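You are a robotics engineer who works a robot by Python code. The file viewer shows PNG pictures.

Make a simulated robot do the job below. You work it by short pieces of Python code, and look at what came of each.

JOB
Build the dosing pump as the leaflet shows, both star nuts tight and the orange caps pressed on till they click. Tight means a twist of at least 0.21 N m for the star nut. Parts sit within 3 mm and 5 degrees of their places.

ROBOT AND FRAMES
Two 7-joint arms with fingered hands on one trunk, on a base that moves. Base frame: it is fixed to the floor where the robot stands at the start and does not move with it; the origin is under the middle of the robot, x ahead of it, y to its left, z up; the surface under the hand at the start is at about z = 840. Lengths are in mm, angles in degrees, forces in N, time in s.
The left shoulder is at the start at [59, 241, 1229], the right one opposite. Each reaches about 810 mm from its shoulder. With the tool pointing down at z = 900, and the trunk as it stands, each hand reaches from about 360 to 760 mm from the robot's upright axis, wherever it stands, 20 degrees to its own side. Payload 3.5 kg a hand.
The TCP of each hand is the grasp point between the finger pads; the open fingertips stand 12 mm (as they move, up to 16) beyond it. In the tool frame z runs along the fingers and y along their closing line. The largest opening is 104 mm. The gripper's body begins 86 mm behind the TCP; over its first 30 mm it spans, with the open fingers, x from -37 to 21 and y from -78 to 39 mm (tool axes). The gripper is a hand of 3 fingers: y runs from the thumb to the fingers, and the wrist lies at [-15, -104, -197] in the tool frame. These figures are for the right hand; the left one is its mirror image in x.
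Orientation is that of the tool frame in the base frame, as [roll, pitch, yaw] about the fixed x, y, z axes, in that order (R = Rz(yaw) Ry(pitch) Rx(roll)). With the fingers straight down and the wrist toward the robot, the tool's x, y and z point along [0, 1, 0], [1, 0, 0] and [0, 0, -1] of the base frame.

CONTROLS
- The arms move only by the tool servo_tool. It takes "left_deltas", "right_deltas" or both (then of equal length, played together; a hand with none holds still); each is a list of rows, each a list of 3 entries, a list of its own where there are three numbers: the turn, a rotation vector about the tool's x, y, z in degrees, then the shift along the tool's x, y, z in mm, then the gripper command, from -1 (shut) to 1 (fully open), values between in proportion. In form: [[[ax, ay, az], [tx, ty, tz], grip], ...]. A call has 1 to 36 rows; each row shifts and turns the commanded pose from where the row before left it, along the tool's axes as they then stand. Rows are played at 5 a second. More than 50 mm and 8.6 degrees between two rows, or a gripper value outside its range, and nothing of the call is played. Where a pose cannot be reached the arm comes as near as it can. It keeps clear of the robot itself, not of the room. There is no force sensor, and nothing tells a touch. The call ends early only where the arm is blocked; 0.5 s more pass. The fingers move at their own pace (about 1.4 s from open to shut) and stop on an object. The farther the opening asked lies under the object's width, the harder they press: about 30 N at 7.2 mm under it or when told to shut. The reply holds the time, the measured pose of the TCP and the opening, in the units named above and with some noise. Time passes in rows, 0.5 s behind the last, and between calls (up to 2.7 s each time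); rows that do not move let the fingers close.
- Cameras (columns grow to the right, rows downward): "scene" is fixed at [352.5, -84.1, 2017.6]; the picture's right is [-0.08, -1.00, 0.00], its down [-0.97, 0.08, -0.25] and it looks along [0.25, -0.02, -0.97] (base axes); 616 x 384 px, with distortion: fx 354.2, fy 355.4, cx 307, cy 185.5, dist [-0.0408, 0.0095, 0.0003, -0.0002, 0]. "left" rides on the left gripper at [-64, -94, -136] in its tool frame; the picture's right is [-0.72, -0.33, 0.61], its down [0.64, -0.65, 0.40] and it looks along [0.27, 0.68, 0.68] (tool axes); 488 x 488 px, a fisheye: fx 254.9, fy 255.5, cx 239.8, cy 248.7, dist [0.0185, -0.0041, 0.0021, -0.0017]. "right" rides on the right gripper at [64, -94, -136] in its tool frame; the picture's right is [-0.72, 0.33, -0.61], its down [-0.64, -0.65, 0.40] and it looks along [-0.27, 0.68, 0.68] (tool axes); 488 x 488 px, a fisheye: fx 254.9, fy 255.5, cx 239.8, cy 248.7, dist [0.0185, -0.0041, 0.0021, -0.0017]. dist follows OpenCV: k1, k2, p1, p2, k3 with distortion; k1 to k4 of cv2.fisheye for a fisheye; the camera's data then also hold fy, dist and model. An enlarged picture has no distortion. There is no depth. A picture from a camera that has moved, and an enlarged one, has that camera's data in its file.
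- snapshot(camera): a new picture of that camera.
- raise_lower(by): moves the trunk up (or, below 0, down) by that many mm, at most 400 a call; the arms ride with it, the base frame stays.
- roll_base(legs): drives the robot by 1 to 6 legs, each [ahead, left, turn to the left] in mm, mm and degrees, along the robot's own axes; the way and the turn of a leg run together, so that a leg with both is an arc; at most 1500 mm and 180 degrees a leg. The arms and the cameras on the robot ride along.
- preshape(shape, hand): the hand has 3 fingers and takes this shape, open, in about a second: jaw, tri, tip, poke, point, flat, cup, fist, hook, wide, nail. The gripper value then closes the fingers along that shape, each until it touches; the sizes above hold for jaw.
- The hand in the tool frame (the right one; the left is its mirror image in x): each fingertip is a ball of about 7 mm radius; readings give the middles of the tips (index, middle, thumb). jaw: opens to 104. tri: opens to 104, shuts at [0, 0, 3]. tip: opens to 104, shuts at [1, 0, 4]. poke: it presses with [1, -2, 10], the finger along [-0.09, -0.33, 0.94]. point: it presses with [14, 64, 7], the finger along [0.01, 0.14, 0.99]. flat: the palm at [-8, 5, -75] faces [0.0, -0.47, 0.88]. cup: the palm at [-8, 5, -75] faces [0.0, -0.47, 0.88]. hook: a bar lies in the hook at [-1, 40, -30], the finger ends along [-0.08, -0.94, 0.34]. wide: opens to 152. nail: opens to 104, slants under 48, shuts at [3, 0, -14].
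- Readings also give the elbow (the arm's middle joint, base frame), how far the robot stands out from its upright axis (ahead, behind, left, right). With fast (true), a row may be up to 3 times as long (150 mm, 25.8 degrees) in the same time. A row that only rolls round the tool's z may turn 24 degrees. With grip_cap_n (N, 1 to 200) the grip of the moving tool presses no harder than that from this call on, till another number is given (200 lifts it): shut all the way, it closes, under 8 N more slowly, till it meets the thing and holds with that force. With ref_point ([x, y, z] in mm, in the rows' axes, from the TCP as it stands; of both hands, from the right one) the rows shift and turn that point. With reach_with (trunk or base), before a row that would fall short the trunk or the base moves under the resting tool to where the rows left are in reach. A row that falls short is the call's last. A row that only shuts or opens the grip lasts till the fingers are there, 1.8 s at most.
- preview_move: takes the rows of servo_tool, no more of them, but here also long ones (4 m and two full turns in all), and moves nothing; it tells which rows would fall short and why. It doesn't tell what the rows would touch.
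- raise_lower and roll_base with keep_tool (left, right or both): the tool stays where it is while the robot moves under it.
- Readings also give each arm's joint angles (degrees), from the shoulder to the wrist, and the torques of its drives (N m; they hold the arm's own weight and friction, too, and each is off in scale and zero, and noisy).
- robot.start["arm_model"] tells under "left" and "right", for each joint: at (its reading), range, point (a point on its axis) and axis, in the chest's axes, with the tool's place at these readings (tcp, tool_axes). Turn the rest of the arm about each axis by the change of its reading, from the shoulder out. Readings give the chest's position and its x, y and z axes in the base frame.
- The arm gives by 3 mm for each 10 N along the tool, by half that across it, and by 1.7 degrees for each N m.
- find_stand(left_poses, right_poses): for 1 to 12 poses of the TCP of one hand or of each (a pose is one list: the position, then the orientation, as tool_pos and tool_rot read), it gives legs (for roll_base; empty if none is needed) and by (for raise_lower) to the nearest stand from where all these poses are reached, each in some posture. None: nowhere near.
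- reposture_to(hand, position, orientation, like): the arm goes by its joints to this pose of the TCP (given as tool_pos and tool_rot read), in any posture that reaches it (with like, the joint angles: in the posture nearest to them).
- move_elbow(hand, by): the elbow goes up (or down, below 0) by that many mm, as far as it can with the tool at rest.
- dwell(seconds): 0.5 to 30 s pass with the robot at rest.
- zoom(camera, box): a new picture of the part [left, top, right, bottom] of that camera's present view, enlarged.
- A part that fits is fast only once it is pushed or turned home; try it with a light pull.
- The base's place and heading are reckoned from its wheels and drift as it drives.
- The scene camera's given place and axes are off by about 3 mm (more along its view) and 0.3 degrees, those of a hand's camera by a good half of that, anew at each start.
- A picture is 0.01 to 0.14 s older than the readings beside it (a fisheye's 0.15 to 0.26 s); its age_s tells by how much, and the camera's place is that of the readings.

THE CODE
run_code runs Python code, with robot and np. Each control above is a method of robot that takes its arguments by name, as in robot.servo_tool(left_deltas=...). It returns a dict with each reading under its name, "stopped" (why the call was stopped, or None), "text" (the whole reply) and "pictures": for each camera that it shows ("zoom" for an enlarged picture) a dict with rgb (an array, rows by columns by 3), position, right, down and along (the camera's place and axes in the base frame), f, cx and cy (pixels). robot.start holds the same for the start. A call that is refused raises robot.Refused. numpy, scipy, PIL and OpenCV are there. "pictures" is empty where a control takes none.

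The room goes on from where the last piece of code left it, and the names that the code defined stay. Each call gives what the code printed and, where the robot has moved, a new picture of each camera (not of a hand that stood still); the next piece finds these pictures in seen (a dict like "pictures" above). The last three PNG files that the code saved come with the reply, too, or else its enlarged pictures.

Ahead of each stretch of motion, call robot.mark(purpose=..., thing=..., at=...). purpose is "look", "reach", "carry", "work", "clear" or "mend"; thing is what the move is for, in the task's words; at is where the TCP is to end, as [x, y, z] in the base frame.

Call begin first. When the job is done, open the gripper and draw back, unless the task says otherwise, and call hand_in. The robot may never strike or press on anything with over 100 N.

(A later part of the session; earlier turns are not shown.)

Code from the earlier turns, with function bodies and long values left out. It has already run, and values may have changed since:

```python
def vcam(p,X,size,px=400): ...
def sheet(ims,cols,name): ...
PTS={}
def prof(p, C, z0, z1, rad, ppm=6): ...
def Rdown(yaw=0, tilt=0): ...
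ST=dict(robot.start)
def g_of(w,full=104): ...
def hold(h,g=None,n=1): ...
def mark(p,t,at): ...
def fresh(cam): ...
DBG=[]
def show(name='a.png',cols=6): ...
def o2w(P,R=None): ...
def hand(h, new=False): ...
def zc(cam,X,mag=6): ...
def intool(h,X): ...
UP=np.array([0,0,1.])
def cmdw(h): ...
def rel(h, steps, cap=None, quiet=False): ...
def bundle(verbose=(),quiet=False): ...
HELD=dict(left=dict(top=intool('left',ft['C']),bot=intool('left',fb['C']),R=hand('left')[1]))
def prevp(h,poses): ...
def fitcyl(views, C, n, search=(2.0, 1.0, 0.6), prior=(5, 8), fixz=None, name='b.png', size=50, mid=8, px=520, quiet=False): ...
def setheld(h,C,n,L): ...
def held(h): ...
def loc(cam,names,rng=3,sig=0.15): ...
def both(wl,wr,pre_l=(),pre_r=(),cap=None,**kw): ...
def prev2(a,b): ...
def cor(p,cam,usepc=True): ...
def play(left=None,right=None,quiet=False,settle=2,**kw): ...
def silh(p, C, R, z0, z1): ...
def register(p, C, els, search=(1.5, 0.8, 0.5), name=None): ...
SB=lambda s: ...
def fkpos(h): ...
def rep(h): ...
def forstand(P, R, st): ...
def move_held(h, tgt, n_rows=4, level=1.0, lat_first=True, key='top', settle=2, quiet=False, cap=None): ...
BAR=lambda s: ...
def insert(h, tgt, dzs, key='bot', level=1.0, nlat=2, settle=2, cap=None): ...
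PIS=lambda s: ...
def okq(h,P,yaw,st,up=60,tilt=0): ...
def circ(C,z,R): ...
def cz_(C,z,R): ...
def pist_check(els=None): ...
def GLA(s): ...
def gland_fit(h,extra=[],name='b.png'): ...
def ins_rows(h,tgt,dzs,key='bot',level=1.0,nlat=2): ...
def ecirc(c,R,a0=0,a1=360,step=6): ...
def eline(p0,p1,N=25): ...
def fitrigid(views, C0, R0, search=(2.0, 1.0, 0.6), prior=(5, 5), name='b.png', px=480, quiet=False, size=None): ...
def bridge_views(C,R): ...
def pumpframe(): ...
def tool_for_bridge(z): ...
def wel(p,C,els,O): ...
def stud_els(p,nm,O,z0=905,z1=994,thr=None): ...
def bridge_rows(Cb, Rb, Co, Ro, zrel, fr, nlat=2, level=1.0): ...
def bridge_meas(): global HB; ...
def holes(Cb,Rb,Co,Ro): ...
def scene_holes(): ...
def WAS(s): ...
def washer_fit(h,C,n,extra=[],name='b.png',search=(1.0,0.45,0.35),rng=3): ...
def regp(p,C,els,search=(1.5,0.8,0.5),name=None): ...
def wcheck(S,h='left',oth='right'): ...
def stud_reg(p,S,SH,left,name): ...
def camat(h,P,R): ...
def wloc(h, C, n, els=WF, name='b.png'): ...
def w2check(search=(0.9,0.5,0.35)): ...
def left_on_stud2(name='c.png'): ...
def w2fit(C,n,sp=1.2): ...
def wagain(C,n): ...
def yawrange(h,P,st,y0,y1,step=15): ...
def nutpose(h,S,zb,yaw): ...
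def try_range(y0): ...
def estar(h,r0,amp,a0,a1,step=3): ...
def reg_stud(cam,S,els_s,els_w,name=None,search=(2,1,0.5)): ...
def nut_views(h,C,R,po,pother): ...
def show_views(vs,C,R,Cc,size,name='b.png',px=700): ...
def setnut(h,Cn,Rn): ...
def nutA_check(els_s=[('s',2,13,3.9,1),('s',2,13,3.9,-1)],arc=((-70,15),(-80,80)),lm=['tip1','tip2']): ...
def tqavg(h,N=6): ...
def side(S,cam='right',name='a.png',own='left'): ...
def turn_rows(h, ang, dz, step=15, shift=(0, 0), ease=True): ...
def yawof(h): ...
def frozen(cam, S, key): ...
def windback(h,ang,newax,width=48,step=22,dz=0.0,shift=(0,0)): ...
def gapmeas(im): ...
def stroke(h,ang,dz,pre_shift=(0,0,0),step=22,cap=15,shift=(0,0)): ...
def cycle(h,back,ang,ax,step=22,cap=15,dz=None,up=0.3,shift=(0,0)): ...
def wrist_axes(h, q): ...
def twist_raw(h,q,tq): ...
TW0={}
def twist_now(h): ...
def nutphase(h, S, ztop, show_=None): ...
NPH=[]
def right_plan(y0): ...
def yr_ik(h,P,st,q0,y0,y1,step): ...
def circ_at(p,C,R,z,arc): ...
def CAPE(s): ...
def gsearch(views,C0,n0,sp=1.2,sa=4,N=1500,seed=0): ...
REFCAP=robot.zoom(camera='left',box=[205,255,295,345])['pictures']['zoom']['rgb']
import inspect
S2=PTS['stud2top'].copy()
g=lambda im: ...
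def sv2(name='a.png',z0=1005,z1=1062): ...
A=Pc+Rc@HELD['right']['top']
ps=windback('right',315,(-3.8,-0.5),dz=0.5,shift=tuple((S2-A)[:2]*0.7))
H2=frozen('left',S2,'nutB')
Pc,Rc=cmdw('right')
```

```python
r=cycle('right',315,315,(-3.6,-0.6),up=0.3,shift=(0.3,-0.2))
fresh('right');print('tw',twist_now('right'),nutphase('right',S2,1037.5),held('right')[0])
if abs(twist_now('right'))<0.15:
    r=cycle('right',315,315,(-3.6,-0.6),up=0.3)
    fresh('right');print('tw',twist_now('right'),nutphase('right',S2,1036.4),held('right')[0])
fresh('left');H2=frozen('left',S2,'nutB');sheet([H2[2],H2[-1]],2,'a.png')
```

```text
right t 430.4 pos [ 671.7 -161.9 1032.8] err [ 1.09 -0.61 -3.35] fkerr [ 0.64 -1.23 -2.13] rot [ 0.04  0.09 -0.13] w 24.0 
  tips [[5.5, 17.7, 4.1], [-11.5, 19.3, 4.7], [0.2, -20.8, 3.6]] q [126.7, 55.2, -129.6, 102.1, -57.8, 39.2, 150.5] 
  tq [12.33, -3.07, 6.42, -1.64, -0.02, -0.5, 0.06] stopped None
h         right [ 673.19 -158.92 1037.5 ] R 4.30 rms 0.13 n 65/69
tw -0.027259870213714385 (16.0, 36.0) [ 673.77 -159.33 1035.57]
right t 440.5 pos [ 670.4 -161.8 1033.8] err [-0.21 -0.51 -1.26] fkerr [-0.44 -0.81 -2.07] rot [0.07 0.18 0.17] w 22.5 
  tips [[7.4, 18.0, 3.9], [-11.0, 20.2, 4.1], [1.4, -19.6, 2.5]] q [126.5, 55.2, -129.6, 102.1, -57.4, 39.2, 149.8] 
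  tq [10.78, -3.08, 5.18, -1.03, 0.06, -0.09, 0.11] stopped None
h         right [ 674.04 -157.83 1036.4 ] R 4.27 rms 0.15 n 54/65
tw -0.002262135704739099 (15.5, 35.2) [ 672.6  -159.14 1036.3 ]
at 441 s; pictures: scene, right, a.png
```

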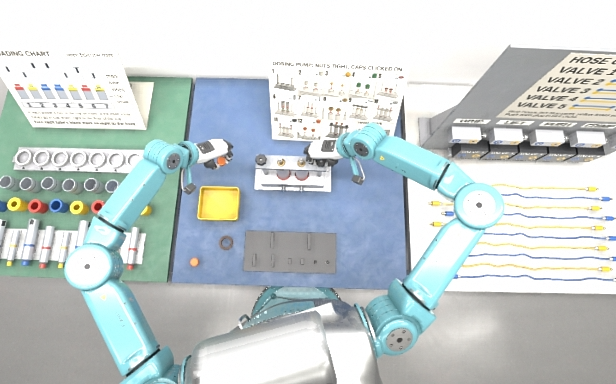

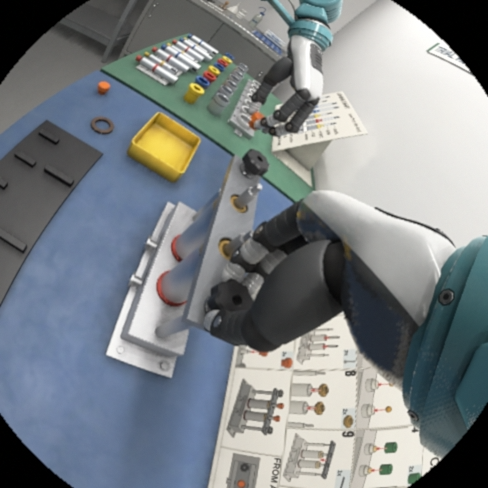

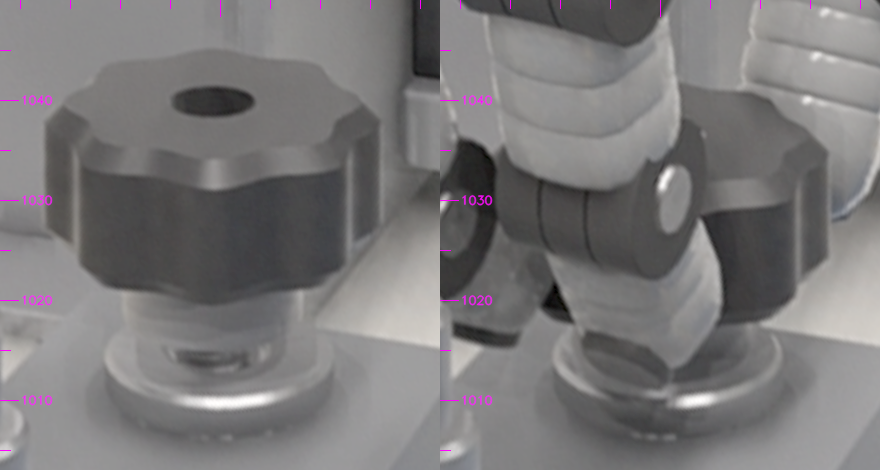

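```python
ps=windback('right',315,(-3.6,-0.6),dz=0.8)
r=play(right=ps,settle=1,grip_cap_n=15)
fresh('left');fresh('right')
H2=frozen('left',S2,'nutB');sheet([H2[2],H2[-1]],2,'a.png')
print(held('right'),twist_now('right'),yawof('right'))
print(nutphase('right',S2,1036.4))
print(intool('right',[S2[0],S2[1],1036.4]))
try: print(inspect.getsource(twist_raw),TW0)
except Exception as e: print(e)
z=robot.zoom(camera='left',box=[205,255,295,345])['pictures']['zoom']['rgb']
sheet([REFCAP if isinstance(REFCAP,np.ndarray) else REFCAP['rgb'],z],2,'b.png')
```

```text
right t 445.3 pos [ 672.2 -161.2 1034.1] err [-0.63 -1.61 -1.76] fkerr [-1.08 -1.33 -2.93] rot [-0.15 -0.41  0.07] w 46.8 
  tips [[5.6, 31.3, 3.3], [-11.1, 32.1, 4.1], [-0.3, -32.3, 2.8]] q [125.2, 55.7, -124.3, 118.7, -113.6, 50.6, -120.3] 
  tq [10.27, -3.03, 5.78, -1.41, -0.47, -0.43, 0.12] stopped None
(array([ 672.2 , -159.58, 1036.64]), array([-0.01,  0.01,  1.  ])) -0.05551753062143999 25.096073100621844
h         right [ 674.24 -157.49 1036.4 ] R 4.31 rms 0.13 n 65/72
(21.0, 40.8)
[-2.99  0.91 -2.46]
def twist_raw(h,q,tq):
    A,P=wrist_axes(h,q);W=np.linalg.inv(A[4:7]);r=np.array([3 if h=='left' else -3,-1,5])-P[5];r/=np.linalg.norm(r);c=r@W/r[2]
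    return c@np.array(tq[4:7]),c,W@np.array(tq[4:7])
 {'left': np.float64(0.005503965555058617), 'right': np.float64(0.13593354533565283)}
at 445 s; pictures: scene, right, a.png, b.png
```

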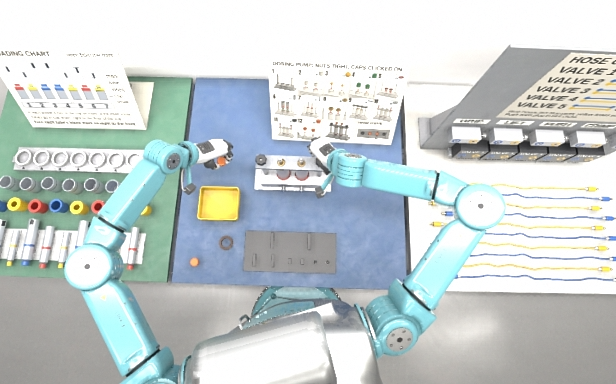

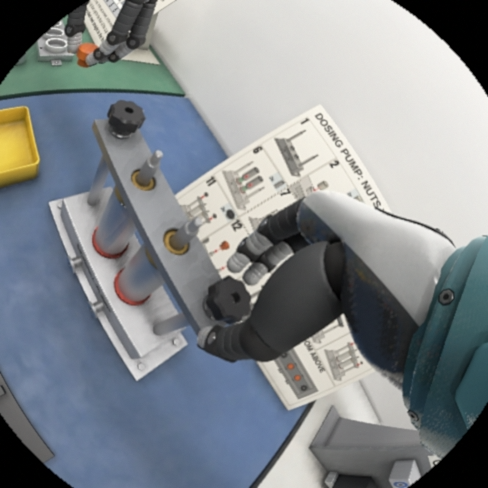

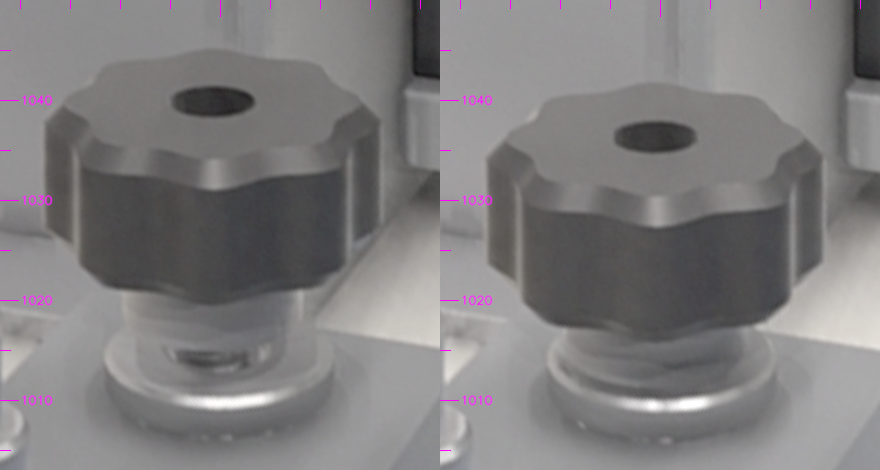

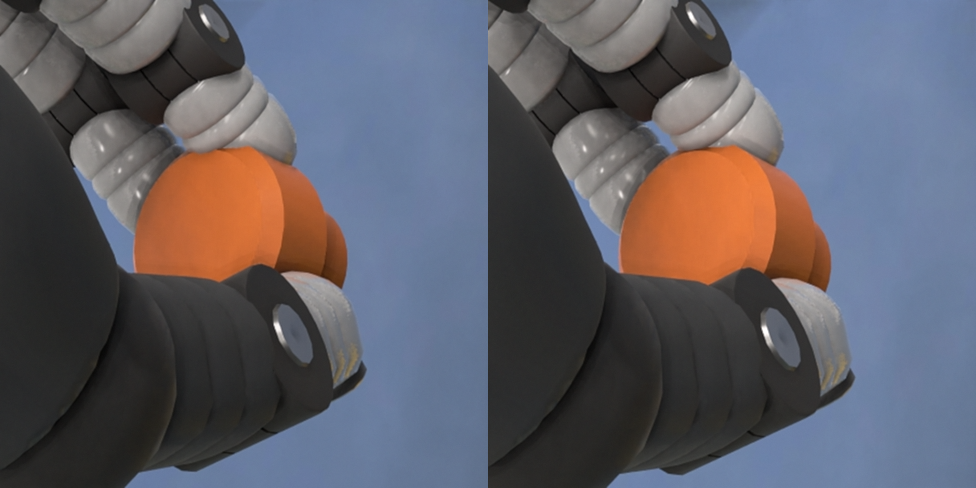

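```python
r=stroke('right',130,0.45,pre_shift=(0.4,0.9,0),cap=18)
tot=130;print(tot,'tw',round(twist_now('right'),3))
for k in range(9):
    tw=twist_now('right')
    if tw>0.13 or tw<-0.13:break
    r=play(right=turn_rows('right',20,0.07,step=20),settle=0,quiet=True,grip_cap_n=18);tot+=20
    print(tot,'tw',round(twist_now('right'),3),ST['right_joint torques'][4:],ST['right_width'])
fresh('right');print(nutphase('right',S2,1035.6),yawof('right'));rep('right')
```

```text
right t 448.7 pos [ 677.  -165.6 1034.4] err [-0.74 -1.69 -1.01] fkerr [-1.02 -2.41 -1.56] rot [-0.06  0.23 -0.03] w 21.3 
  tips [[5.9, 15.8, 5.1], [-12.2, 16.9, 3.6], [0.9, -21.6, 2.8]] q [115.8, 19.2, -121.1, 75.8, -74.7, 108.1, -15.4] 
  tq [13.53, -0.7, 3.36, -2.12, -0.34, 1.14, 0.1] stopped None
130 tw -0.098
150 tw 0.004 [-0.33, 0.81, 0.21] 21.2
170 tw -0.034 [-0.45, 0.89, 0.23] 21.0
190 tw -0.059 [-0.46, 0.86, 0.23] 21.0
210 tw 0.057 [-0.19, 0.74, 0.3] 21.0
230 tw 0.145 [0.15, 0.08, 0.26] 21.3
h         right [ 673.41 -158.49 1035.6 ] R 4.32 rms 0.08 n 69/72
(16.5, 41.1) 155.09607310062185
right t 452.2 pos [ 671.8 -167.6 1032.3] err [-0.54 -2.23 -2.75] fkerr [-0.82 -3.02 -1.61] rot [0.   0.23 0.17] w 21.3 
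  tips [[5.9, 15.8, 5.1], [-10.8, 18.7, 4.4], [-2.5, -21.8, 2.8]] q [108.0, 29.9, -115.6, 56.6, -38.7, 99.1, 59.1] 
  tq [14.54, -1.08, 3.8, -1.48, 0.15, 0.08, 0.26] stopped None
at 452 s; pictures: scene, right, 1895_zoom.png
```

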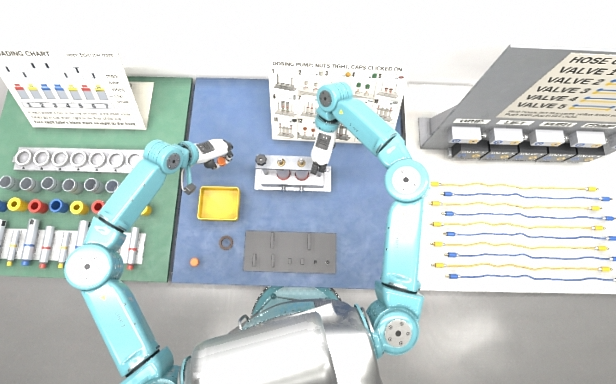

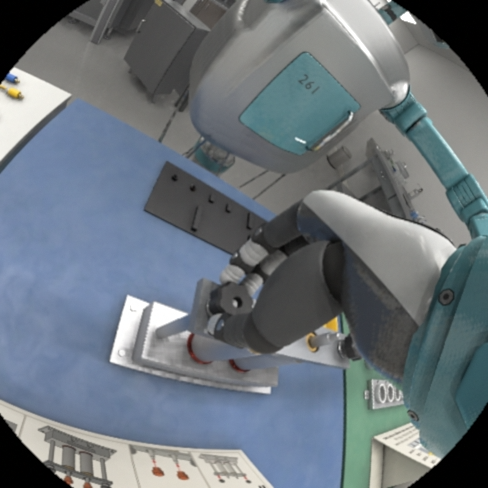

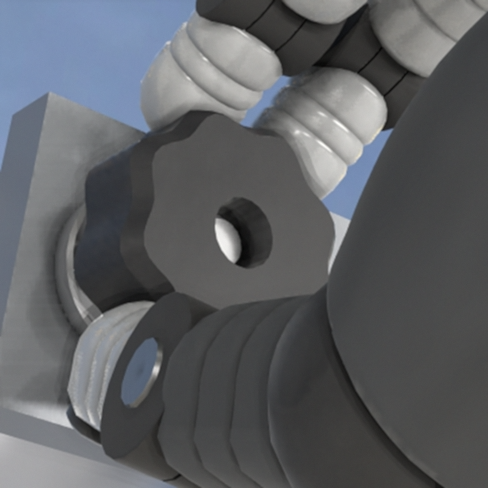

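```python
for k in range(4):
    r=play(right=turn_rows('right',12,0.03,step=20),settle=0,quiet=True,grip_cap_n=20);tot+=12
    tw=twist_now('right');fresh('right')
    print(tot,'tw',round(tw,3),ST['right_joint torques'][4:],ST['right_width'],ST['right_fingertips'],nutphase('right',S2,1035.4))
    if tw>0.31:break
rep('right');sheet(NPH[-4:],4,'b.png')
```

```text
h         right [ 673.68 -158.65 1035.4 ] R 4.33 rms 0.07 n 69/71
242 tw 0.124 [-0.08, 0.19, 0.27] 20.7 [[7.0, 15.8, 4.2], [-11.5, 19.8, 4.3], [-2.3, -19.9, 3.4]] (3.5, 40.0)
h         right [ 673.39 -158.85 1035.4 ] R 4.33 rms 0.07 n 71/71
254 tw 0.216 [0.14, -0.39, 0.25] 20.9 [[6.7, 14.7, 4.0], [-11.5, 19.8, 4.3], [-2.3, -19.9, 3.4]] (40.0, 43.3)
h         right [ 672.81 -158.56 1035.4 ] R 4.32 rms 0.08 n 70/72
266 tw 0.365 [0.14, -0.66, 0.34] 20.8 [[6.7, 14.7, 4.0], [-11.5, 19.8, 4.3], [-2.3, -19.9, 3.4]] (31.5, 1.8)
right t 454.1 pos [ 669.  -165.9 1033. ] err [-1.98 -2.33 -1.96] fkerr [-1.27 -1.98 -3.88] rot [-0.27  0.3   0.57] w 20.8 
  tips [[6.7, 14.7, 4.0], [-11.5, 19.8, 4.3], [-2.3, -19.9, 3.4]] q [114.1, 42.8, -119.8, 74.8, -34.4, 74.6, 89.5] 
  tq [13.77, -1.37, 5.37, -2.62, 0.14, -0.66, 0.34] stopped None
at 454 s; pictures: scene, right, b.png
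```

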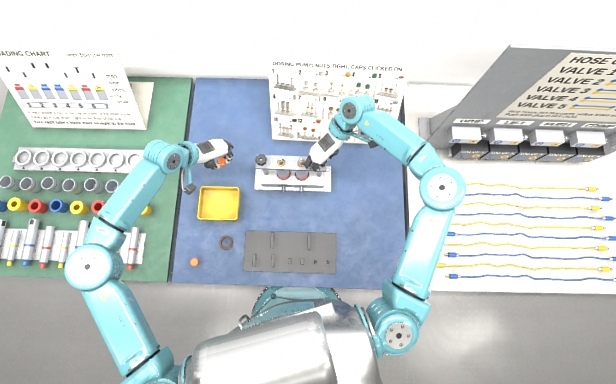

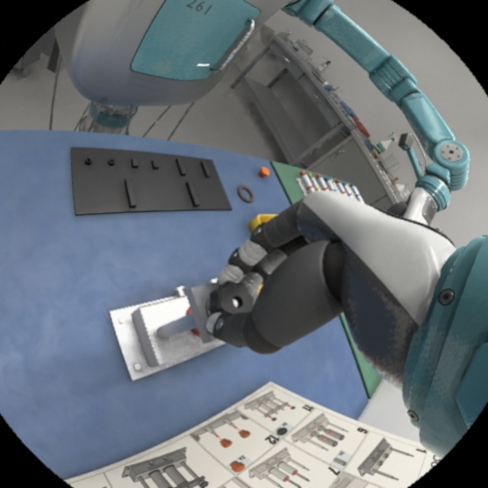

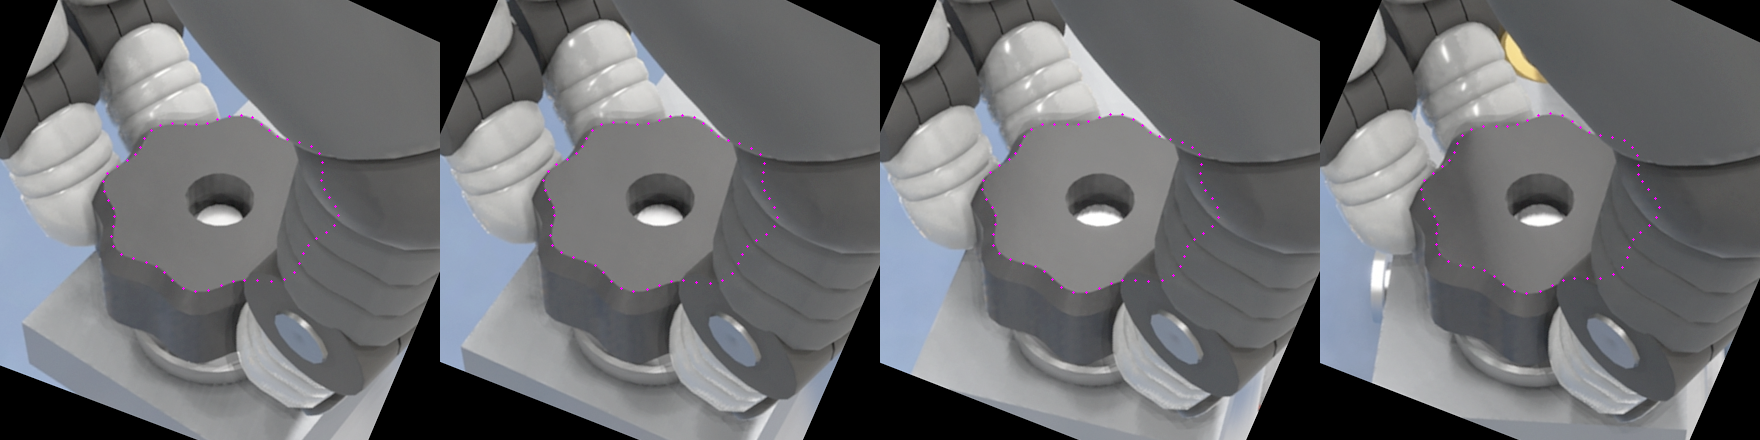

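```python
s=robot.snapshot(camera='right');print([k for k in s.keys()])
vals=[]
for i in range(8):
    s=robot.snapshot(camera='right')
    if 'right_joint torques' in s:
        vals.append(twist_raw('right',s['right_joint angles'],s['right_joint torques'])[0]-TW0['right']);print(s['right_joint torques'],s.get('right_tool_rot'))
print(np.round(vals,3))
print(twist_raw('right',ST['right_joint angles'],ST['right_joint torques']))
```

```text
['stopped', 'text', 'taken', 'pictures']
[]
(np.float64(0.5010710229296275), array([-0.06, -0.19,  1.12]), array([-0.05, -0.32,  0.67]))
at 454 s; pictures: none, as the robot has not moved
```

```python
r=play(right=turn_rows('right',8,0.02,step=20),settle=0,quiet=True,grip_cap_n=20);tot+=8
tw=twist_now('right');fresh('right')
print(tot,'tw',round(tw,3),ST['right_joint torques'][4:],ST['right_width'],ST['right_fingertips'],nutphase('right',S2,1035.4))
rep('right');fresh('left');H2=frozen('left',S2,'nutB');sheet([H2[-2],H2[-1]],2,'a.png');print(yawof('right'))
```

```text
h         right [ 673.76 -159.29 1035.4 ] R 4.31 rms 0.11 n 68/72
274 tw 0.508 [0.25, -1.26, 0.38] 20.3 [[6.7, 14.7, 4.0], [-10.6, 19.9, 4.3], [-0.1, -19.7, 2.2]] (26.5, 4.6)
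right t 454.7 pos [ 669.6 -166.1 1032.7] err [-1.25 -3.02 -2.24] fkerr [-1.87 -1.52 -3.44] rot [-0.03  0.09  0.77] w 20.3 
  tips [[6.7, 14.7, 4.0], [-10.6, 19.9, 4.3], [-0.1, -19.7, 2.2]] q [115.8, 45.6, -120.9, 79.6, -35.3, 68.3, 96.6] 
  tq [14.18, -1.9, 6.14, -2.6, 0.25, -1.26, 0.38] stopped None
111.09607310062185
at 455 s; pictures: scene, right, a.png
```

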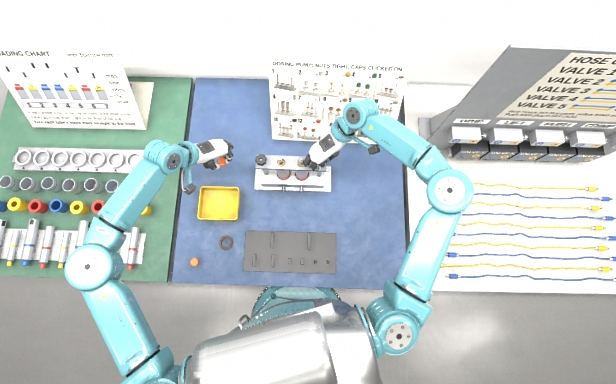

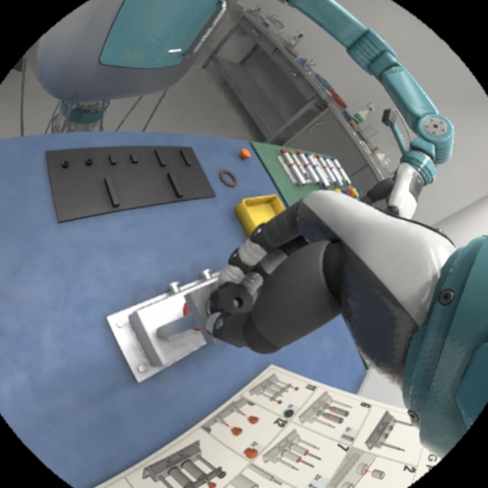

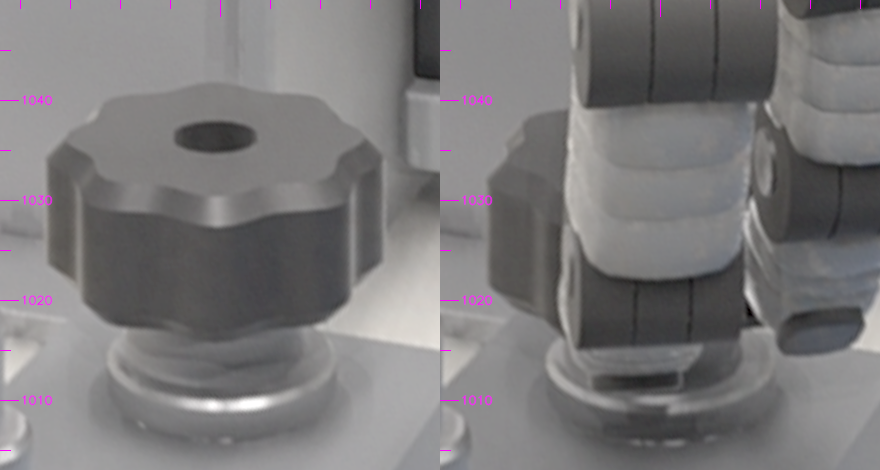

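```python
fresh('left');C,n=held('left');p=zc('left',C-8*n,6)
print(C,n)
C1,n1=gsearch([(p,CAPE(-1))],C,n,sp=0.8,sa=4,N=600)
C2,n2=fitcyl([(p,CAPE(-1),0.01)],C1,n1,search=(0.8,0.5),prior=(0.7,8),px=600)
Ph,Rh=hand('left');print(Rh.T@(C2-Ph),Rh.T@n2,np.degrees(np.arcsin((Rh.T@n2)[:2])),ST['left_fingertips'],ST['left_width'])
```

```text
[ 697.39  131.91 1035.55] [0.05 0.04 1.  ]
  scores [-0.77 -0.77 -0.77 -0.77 -0.77]
C [ 697.19  131.53 1036.46] tilt(x,y) deg [ 3.25 -1.59] sd [0.28 0.17 0.39 0.3  0.68] shifts [0. 0.] inl 58/64
[ 2.65 -0.29 -5.09] [ 0.03  0.05 -1.  ] [1.46 2.83] [[-6.1, 12.3, 3.9], [10.7, 15.4, 4.2], [-0.5, -17.7, 1.7]] 18.2
at 455 s; pictures: b.png
```

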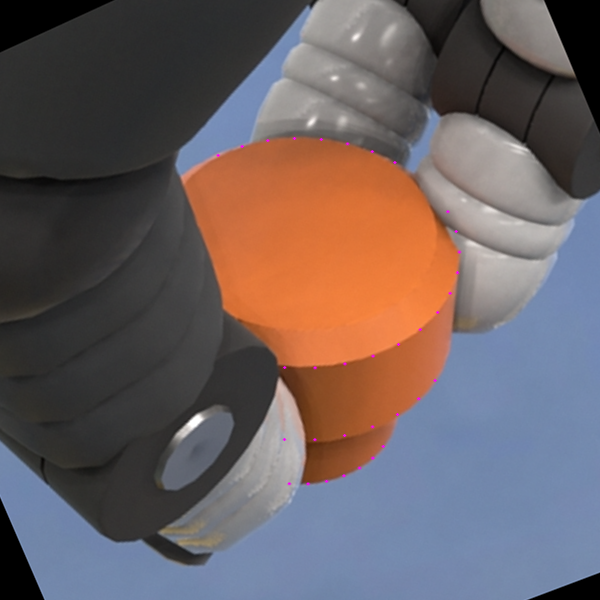

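```python
setheld('left',C2,n2,22.)
T1=PTS['tip1'].copy();T2=PTS['tip2'].copy()
PL,RL=nutpose('left',T1,1047,-28)
Pl0,Rl0=cmdw('left');Pr0,Rr0=cmdw('right');print(Pl0,Pr0,PL)
g48=g_of(48)
pre_r=hold('right',g48,1)
wl=[(Pl0+[0,-15,45],None),(np.array([PL[0],20,1085]),RL),(PL+[0,0,14],RL),(PL,RL)]
wr=[(Pr0+[0,0,30],Rr0,g48),(np.array([665,-210,1068.]),Rdown(90),g48),(np.array([655,-262,1020.]),Rdown(74),g48)]
pre_l=hold('left',None,1)
a,b=both(wl,wr,pre_l=pre_l,pre_r=pre_r,v=30,acc=10,blend=15)
print(len(a),prev2(a,b))
print(prevp('right',b));print(prevp('left',a))
for x,y in zip(a,b):print(o2w(x[0],x[1])[0].round(0),o2w(y[0],y[1])[0].round(0))
```

```text
[ 694.67  130.87 1030.43] [ 670.19 -158.27 1034.8 ] [ 685.99  -42.43 1063.87]
14 every row is in reach
left 
every row is in reach
every row is in reach
[ 695.  131. 1030.] [ 670. -158. 1035.]
[ 695.  128. 1039.] [ 670. -158. 1042.]
[ 695.  122. 1056.] [ 670. -159. 1056.]
[ 694.  112. 1075.] [ 670. -165. 1065.]
[ 693.   94. 1078.] [ 668. -176. 1066.]
[ 691.   76. 1079.] [ 667. -187. 1067.]
[ 689.   58. 1081.] [ 666. -198. 1067.]
[ 688.   40. 1083.] [ 665. -210. 1066.]
[ 686.   22. 1084.] [ 662. -224. 1055.]
[ 686.   -3. 1082.] [ 660. -236. 1044.]
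[ 686.  -24. 1080.] [ 658. -246. 1034.]
[ 686.  -39. 1077.] [ 657. -254. 1027.]
[ 686.  -42. 1069.] [ 656. -259. 1023.]
[ 686.  -42. 1064.] [ 655. -262. 1020.]
at 455 s; pictures: scene
```

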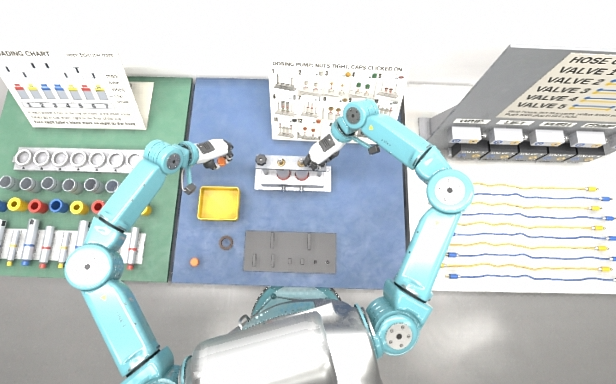

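```python
mark('carry','orange cap onto the left piston rod',PL)
r=play(left=a,right=b,settle=3,grip_cap_n=6)
fresh('left');fresh('right')
DBG.clear()
gam=lambda im,g=0.7:np.clip(255*(im/255.)**g,0,255).astype(np.uint8)
ims=[]
for cam in ['left','right']:
    q=vcam(zc(cam,T1+[0,0,8],6),T1+[0,0,8],70,600);ims.append(gam(q['rgb']))
sheet(ims,2,'b.png');print(held('left'))
```

```text
left t 459.9 pos [ 685.7  -47.9 1062.7] err [-2.1  -0.49 -1.33] fkerr [-0.66 -0.33 -2.32] rot [ 0.09 -0.12 -0.27] w 17.3 
  tips [[-6.1, 12.3, 3.9], [10.1, 14.4, 4.7], [-1.3, -17.6, 3.1]] q [117.4, -1.7, -113.0, 76.9, 86.7, -42.2, 46.3] 
  tq [14.45, 3.16, 5.73, -3.86, -0.16, 0.36, 0.05] stopped None
right t 459.9 pos [ 654.5 -269.3 1017.1] err [-0.14 -2.65 -3.04] fkerr [ 0.33 -2.04 -4.27] rot [ 0.09 -0.03  0.07] w 49.5 
  tips [[6.3, 31.2, 4.4], [-11.2, 31.6, 4.3], [0.5, -33.0, 2.5]] q [122.0, 72.8, -123.2, 100.3, -57.0, 52.6, 131.3] 
  tq [9.01, -4.98, 6.33, -0.62, 0.22, -0.31, 0.14] stopped None
(array([ 684.96,  -40.66, 1068.05]), array([-0.,  0.,  1.]))
at 460 s; pictures: scene, right, left, b.png
```

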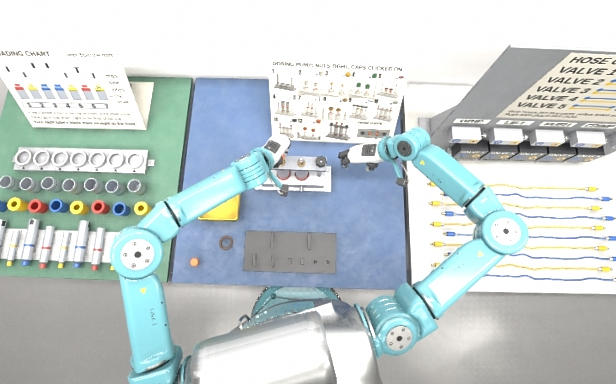

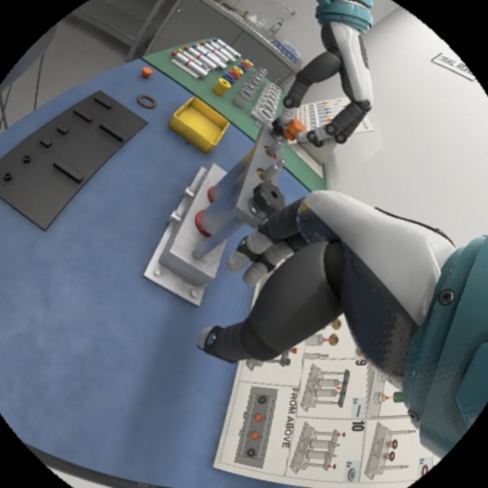

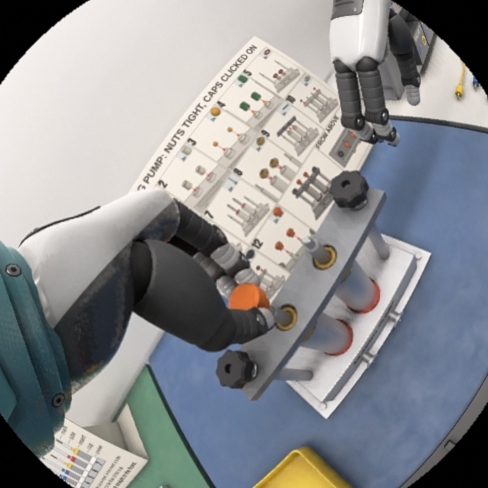

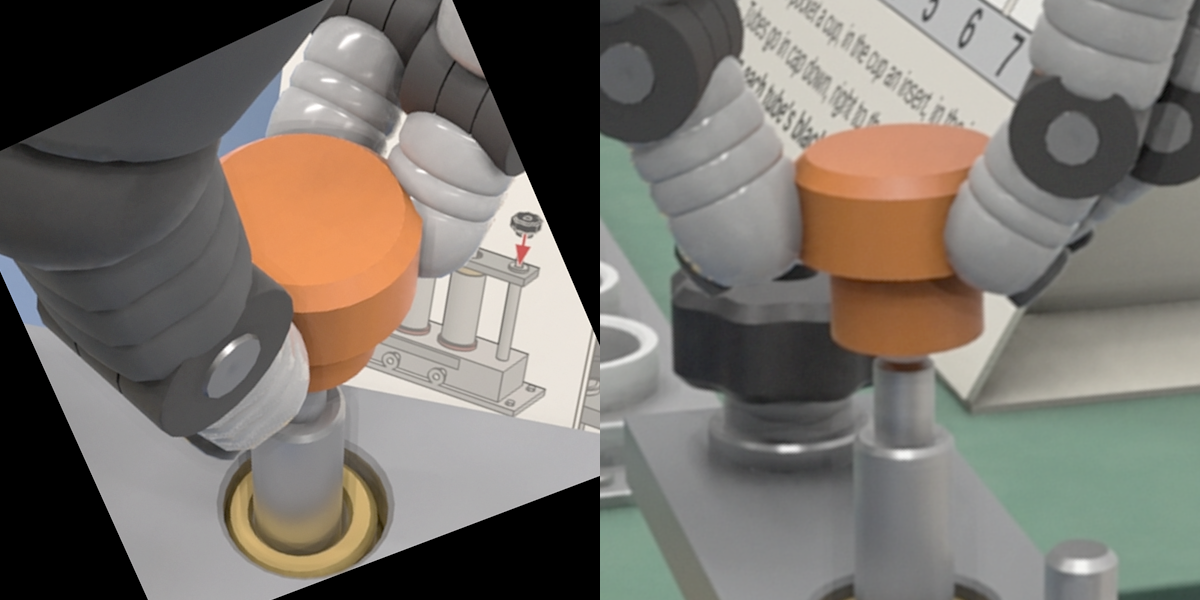

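```python
def reg_rod(cam,T,els,name=None,search=(2,1,0.5),dz=8):
    p=zc(cam,T+[0,0,dz],6)
    Co,_=fitrigid([(p,wel(p,T,els,T),0.01)],T,np.eye(3),search=search,prior=(2,0.001),name=name,quiet=True)
    v=T-p['position'];v/=np.linalg.norm(v);d=Co-T;d-=v*(d@v);q=dict(p);q['position']=p['position']-d;print('  reg',cam,d);return q
RODR=[('s',2,8,3.5,1),('s',2,8,3.5,-1),('s',12,24,5.7,1),('s',12,24,5.7,-1),('c',10.2,5.4,(-80,80))]
RODL=[('s',12,24,5.7,1),('s',17,24,5.7,-1),('c',10.2,5.4,(-20,80))]
DBG.clear();loc('left',['tip2'],rng=2.5);show('c.png')
pl=zc('left',T1,6);pr=zc('right',T1+[0,0,8],6)
sheet([gam(prof(pl,T1,1005,1075,25,ppm=11)),gam(prof(pr,T1,1005,1075,25,ppm=11))],2,'a.png')
print(pl['position'],pr['position'])
```

```text
tip2      left  [ 679.86 -100.99 1042.13] R 2.80 rms 0.11 n 60/67
[ 564.11  -55.17 1190.78] [ 567.35 -338.19 1153.07]
at 460 s; pictures: c.png, a.png
```

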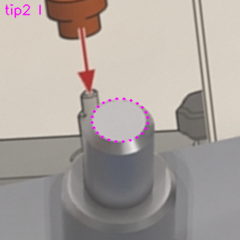

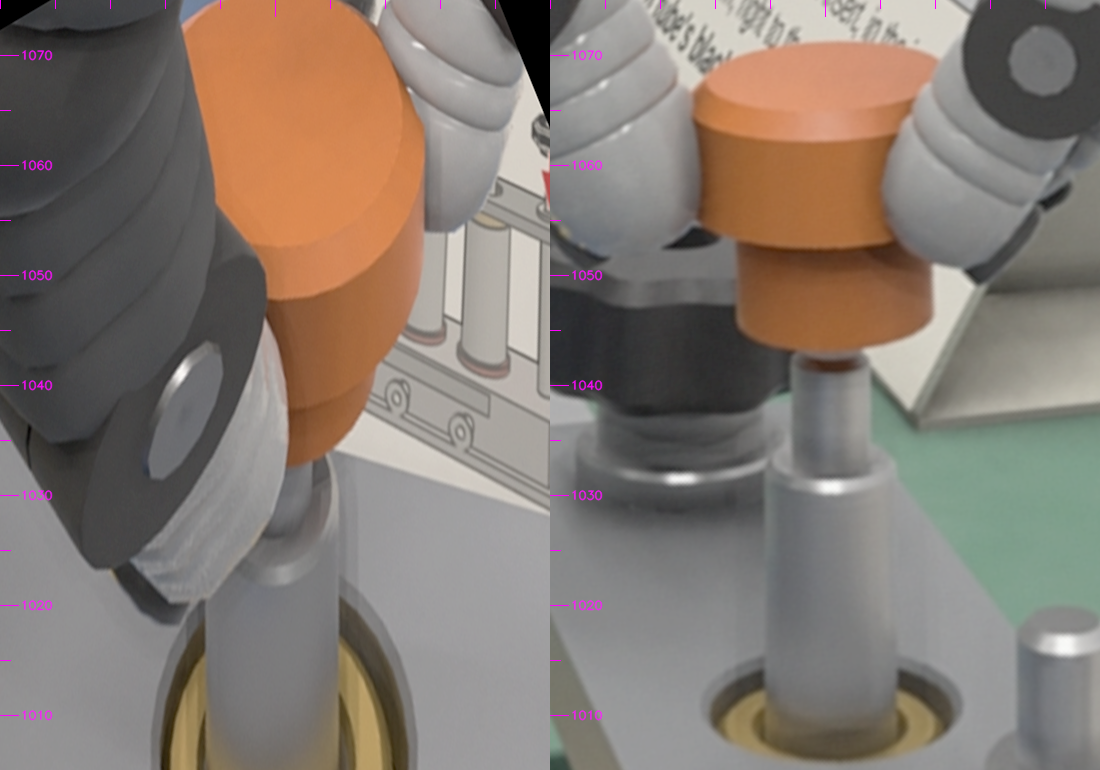

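```python
bundle([],True)
T1=PTS['tip1'].copy();T2=PTS['tip2'].copy();print(T1,T2)
RODR=[('s',2,8,3.53,1),('s',2,8,3.53,-1),('s',12,24,5.97,1),('s',12,24,5.97,-1),('c',10.9,5.97,(-70,70))]
RODL=[('s',12,24,5.97,1),('s',22,30,5.97,-1),('c',10.9,5.97,(-10,70))]
qr=reg_rod('right',T1,RODR,'c.png');ql=reg_rod('left',T1,RODL,'a.png')
C,n=held('left')
eR=[('c',1.8,12.9,(-85,20)),('c',0,11.2,(-200,-110)),('c',10.6,12.9,(-75,20)),('s',3,9.5,12.9,-1),('s',15.5,20.5,8.95,1),('s',15.5,20.5,8.95,-1),('c',21.6,8.8,(-70,70))]
C3,n3=fitcyl([(ql,CAPE(-1),0.01),(qr,eR,0.01)],C,n,search=(2,1,0.5),prior=(3,8),px=600)
print('bottom',C3-22*n3-T1,'top',C3-T1)
```

```text
epoch [-1.52  4.11 -0.11 -0.    0.    0.58]
last pose corr [-0.46 -0.23  0.11  0.   -0.01 -0.  ]
[ 686.69  -39.93 1042.05] [ 680.9  -101.07 1042.11]
  reg right [0.86 0.11 1.22]
  reg left [0.9  0.41 0.78]
C [ 685.59  -42.09 1067.21] tilt(x,y) deg [-1.96 -1.29] sd [0.08 0.09 0.05 0.26 0.29] shifts [0. 0. 0. 0.] inl 108/159
bottom [-0.34 -1.66  3.18] top [-1.09 -2.16 25.16]
at 460 s; pictures: c.png, a.png, b.png
```

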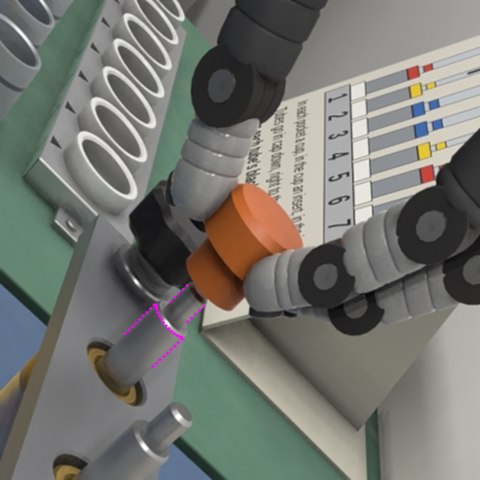

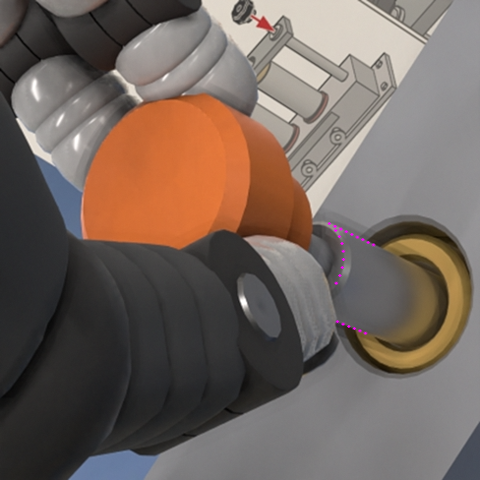

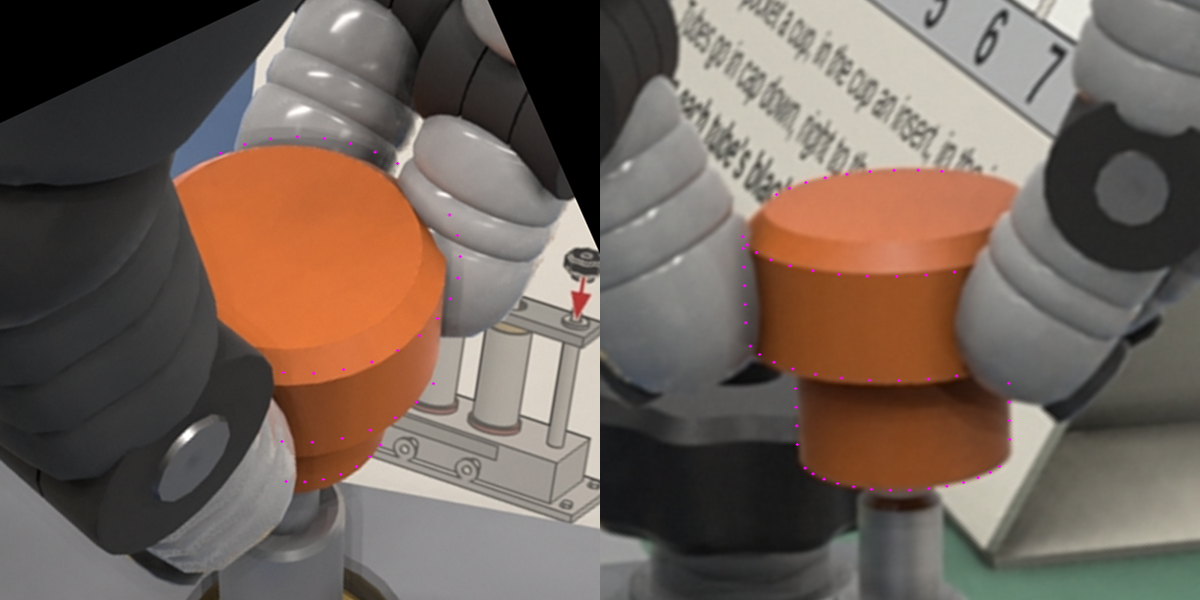

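```python
def latreg(cam,T,els,dz=8):
    # only the sideways part of the registration
    p=zc(cam,T+[0,0,dz],6)
    Co,_=fitrigid([(p,wel(p,T,els,T),0.01)],T,np.eye(3),search=(1.5,0.8,0.5),prior=(2,0.001),name=None,quiet=True)
    v=T-p['position'];s=np.cross(v,UP);s/=np.linalg.norm(s);d=s*((Co-T)@s);q=dict(p);q['position']=p['position']-d;print('  lat',cam,d);return q
ql=latreg('left',T1,[('s',12,24,5.97,1),('s',22,30,5.97,-1)])
C,n=held('left')
C3,n3=gsearch([(ql,CAPE(-1)),(qr,eR)],C,n,sp=1.5,sa=3,N=800)
C3,n3=fitcyl([(ql,CAPE(-1),0.3),(qr,eR,0.2)],C3,n3,search=(0.8,0.5),prior=(3,8),px=600)
print('bottom',C3-22*n3-T1,'top',C3-T1,intool('left',C3))
```

```text
lat left [-0.04  0.36 -0.  ]
  scores [-1.52 -1.52 -1.52 -1.52 -1.51]
C [ 685.54  -41.45 1067.31] tilt(x,y) deg [-2.34 -0.83] sd [0.23 0.31 0.21 0.24 0.27] shifts [-0.37  0.25 -0.08  0.23] inl 129/171
bottom [-0.25 -1.19  3.29] top [-1.15 -1.51 25.27] [ 1.85 -0.07 -3.98]
at 460 s; pictures: b.png
```

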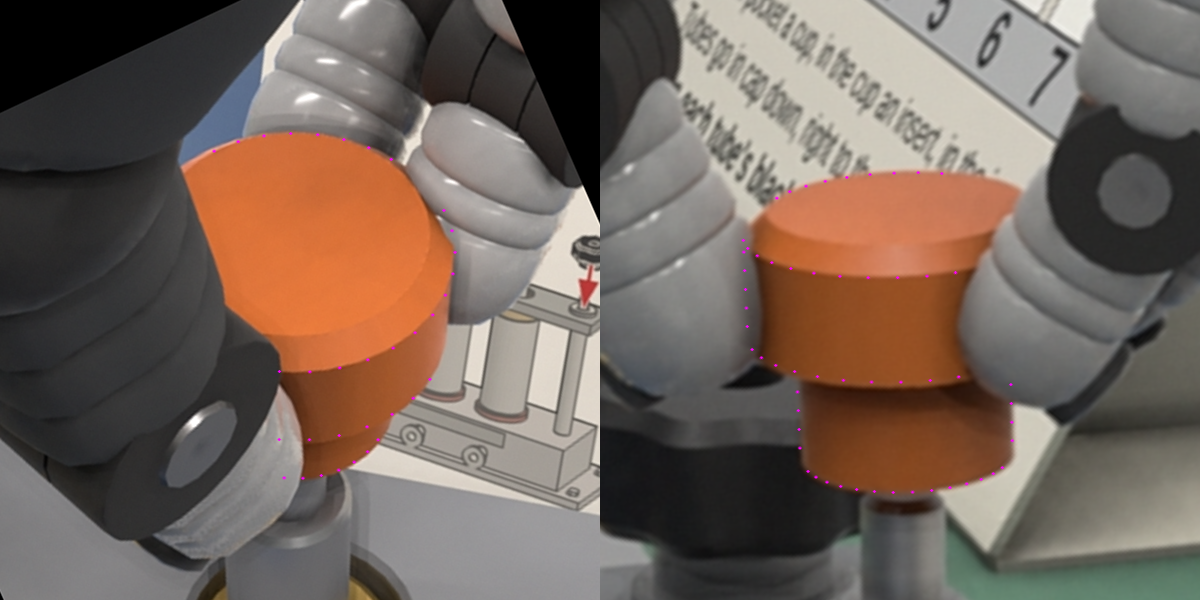

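```python
setheld('left',C3+[0.05,0.3,0],n3,22.)
r=insert('left',[T1[0],T1[1],1039.0],[0,0.1,0.3,0.55,0.8,1],settle=3,cap=6)
def sv3(T,name='a.png',z0=1015,z1=1075):
    fresh('left');fresh('right')
    pl=zc('left',T,6);pr=zc('right',T+[0,0,4],6)
    sheet([gam(prof(pl,T,z0,z1,25,ppm=11)),gam(prof(pr,T,z0,z1,25,ppm=11))],2,name)
sv3(T1);print(held('left'))
```

```text
left t 461.8 pos [ 688.4  -46.1 1057.3] err [-0.34  0.16 -0.47] fkerr [-0.53  1.24 -2.35] rot [ 0.13 -0.12 -0.35] w 17.3 
  tips [[-6.1, 12.3, 3.9], [10.1, 14.4, 4.7], [-1.3, -17.6, 3.1]] q [115.4, -1.3, -111.8, 74.7, 89.7, -43.1, 42.5] 
  tq [14.74, 3.97, 5.57, -4.13, -0.2, 0.17, 0.0] stopped None
(array([ 687.17,  -39.29, 1060.8 ]), array([ 0., -0.,  1.]))
at 462 s; pictures: scene, left, a.png
```

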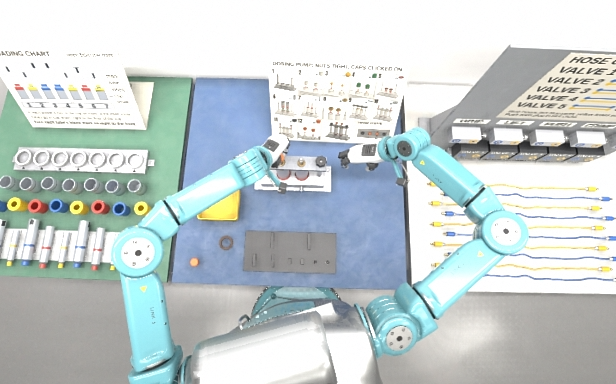

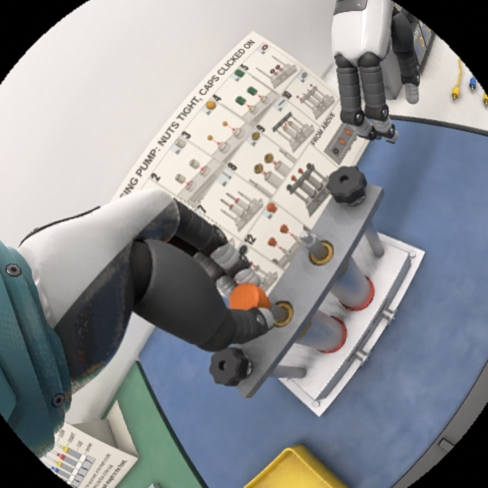

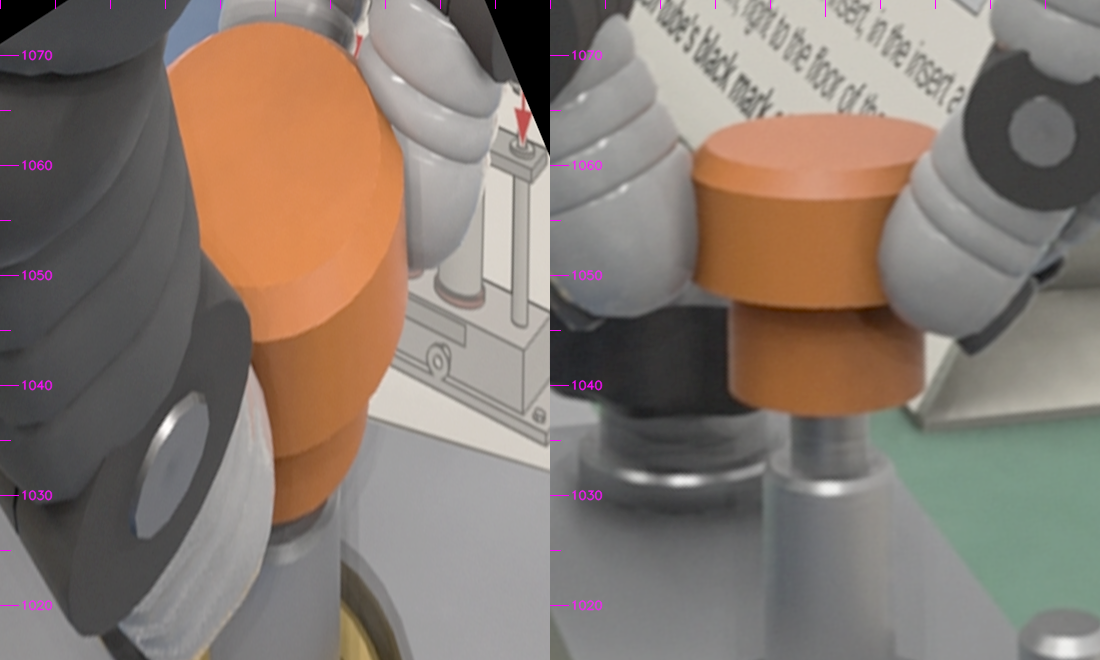

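```python
mark('work','orange cap, press it onto the left piston rod',[T1[0],T1[1],1050])
r=rel('left',[[0,-0.2,-1.2],[0,-0.3,-2.8],[0,-0.4,-4.2],[0,-0.4,-5.0]],cap=6)
sv3(T1);print(held('left'))
```

```text
left t 463.1 pos [ 688.3  -47.5 1052. ] err [-0.44 -0.84 -0.77] fkerr [ 0.37  0.55 -1.45] rot [ 0.13 -0.12 -0.35] w 17.3 
  tips [[-6.1, 12.3, 3.9], [10.1, 14.4, 4.7], [0.3, -18.2, 2.4]] q [114.9, -1.6, -112.0, 74.4, 89.1, -42.8, 42.8] 
  tq [14.79, 3.03, 5.53, -3.96, -0.2, 0.27, 0.0] stopped None
(array([ 687.28,  -40.61, 1055.63]), array([-0., -0.,  1.]))
at 463 s; pictures: scene, left, a.png
```

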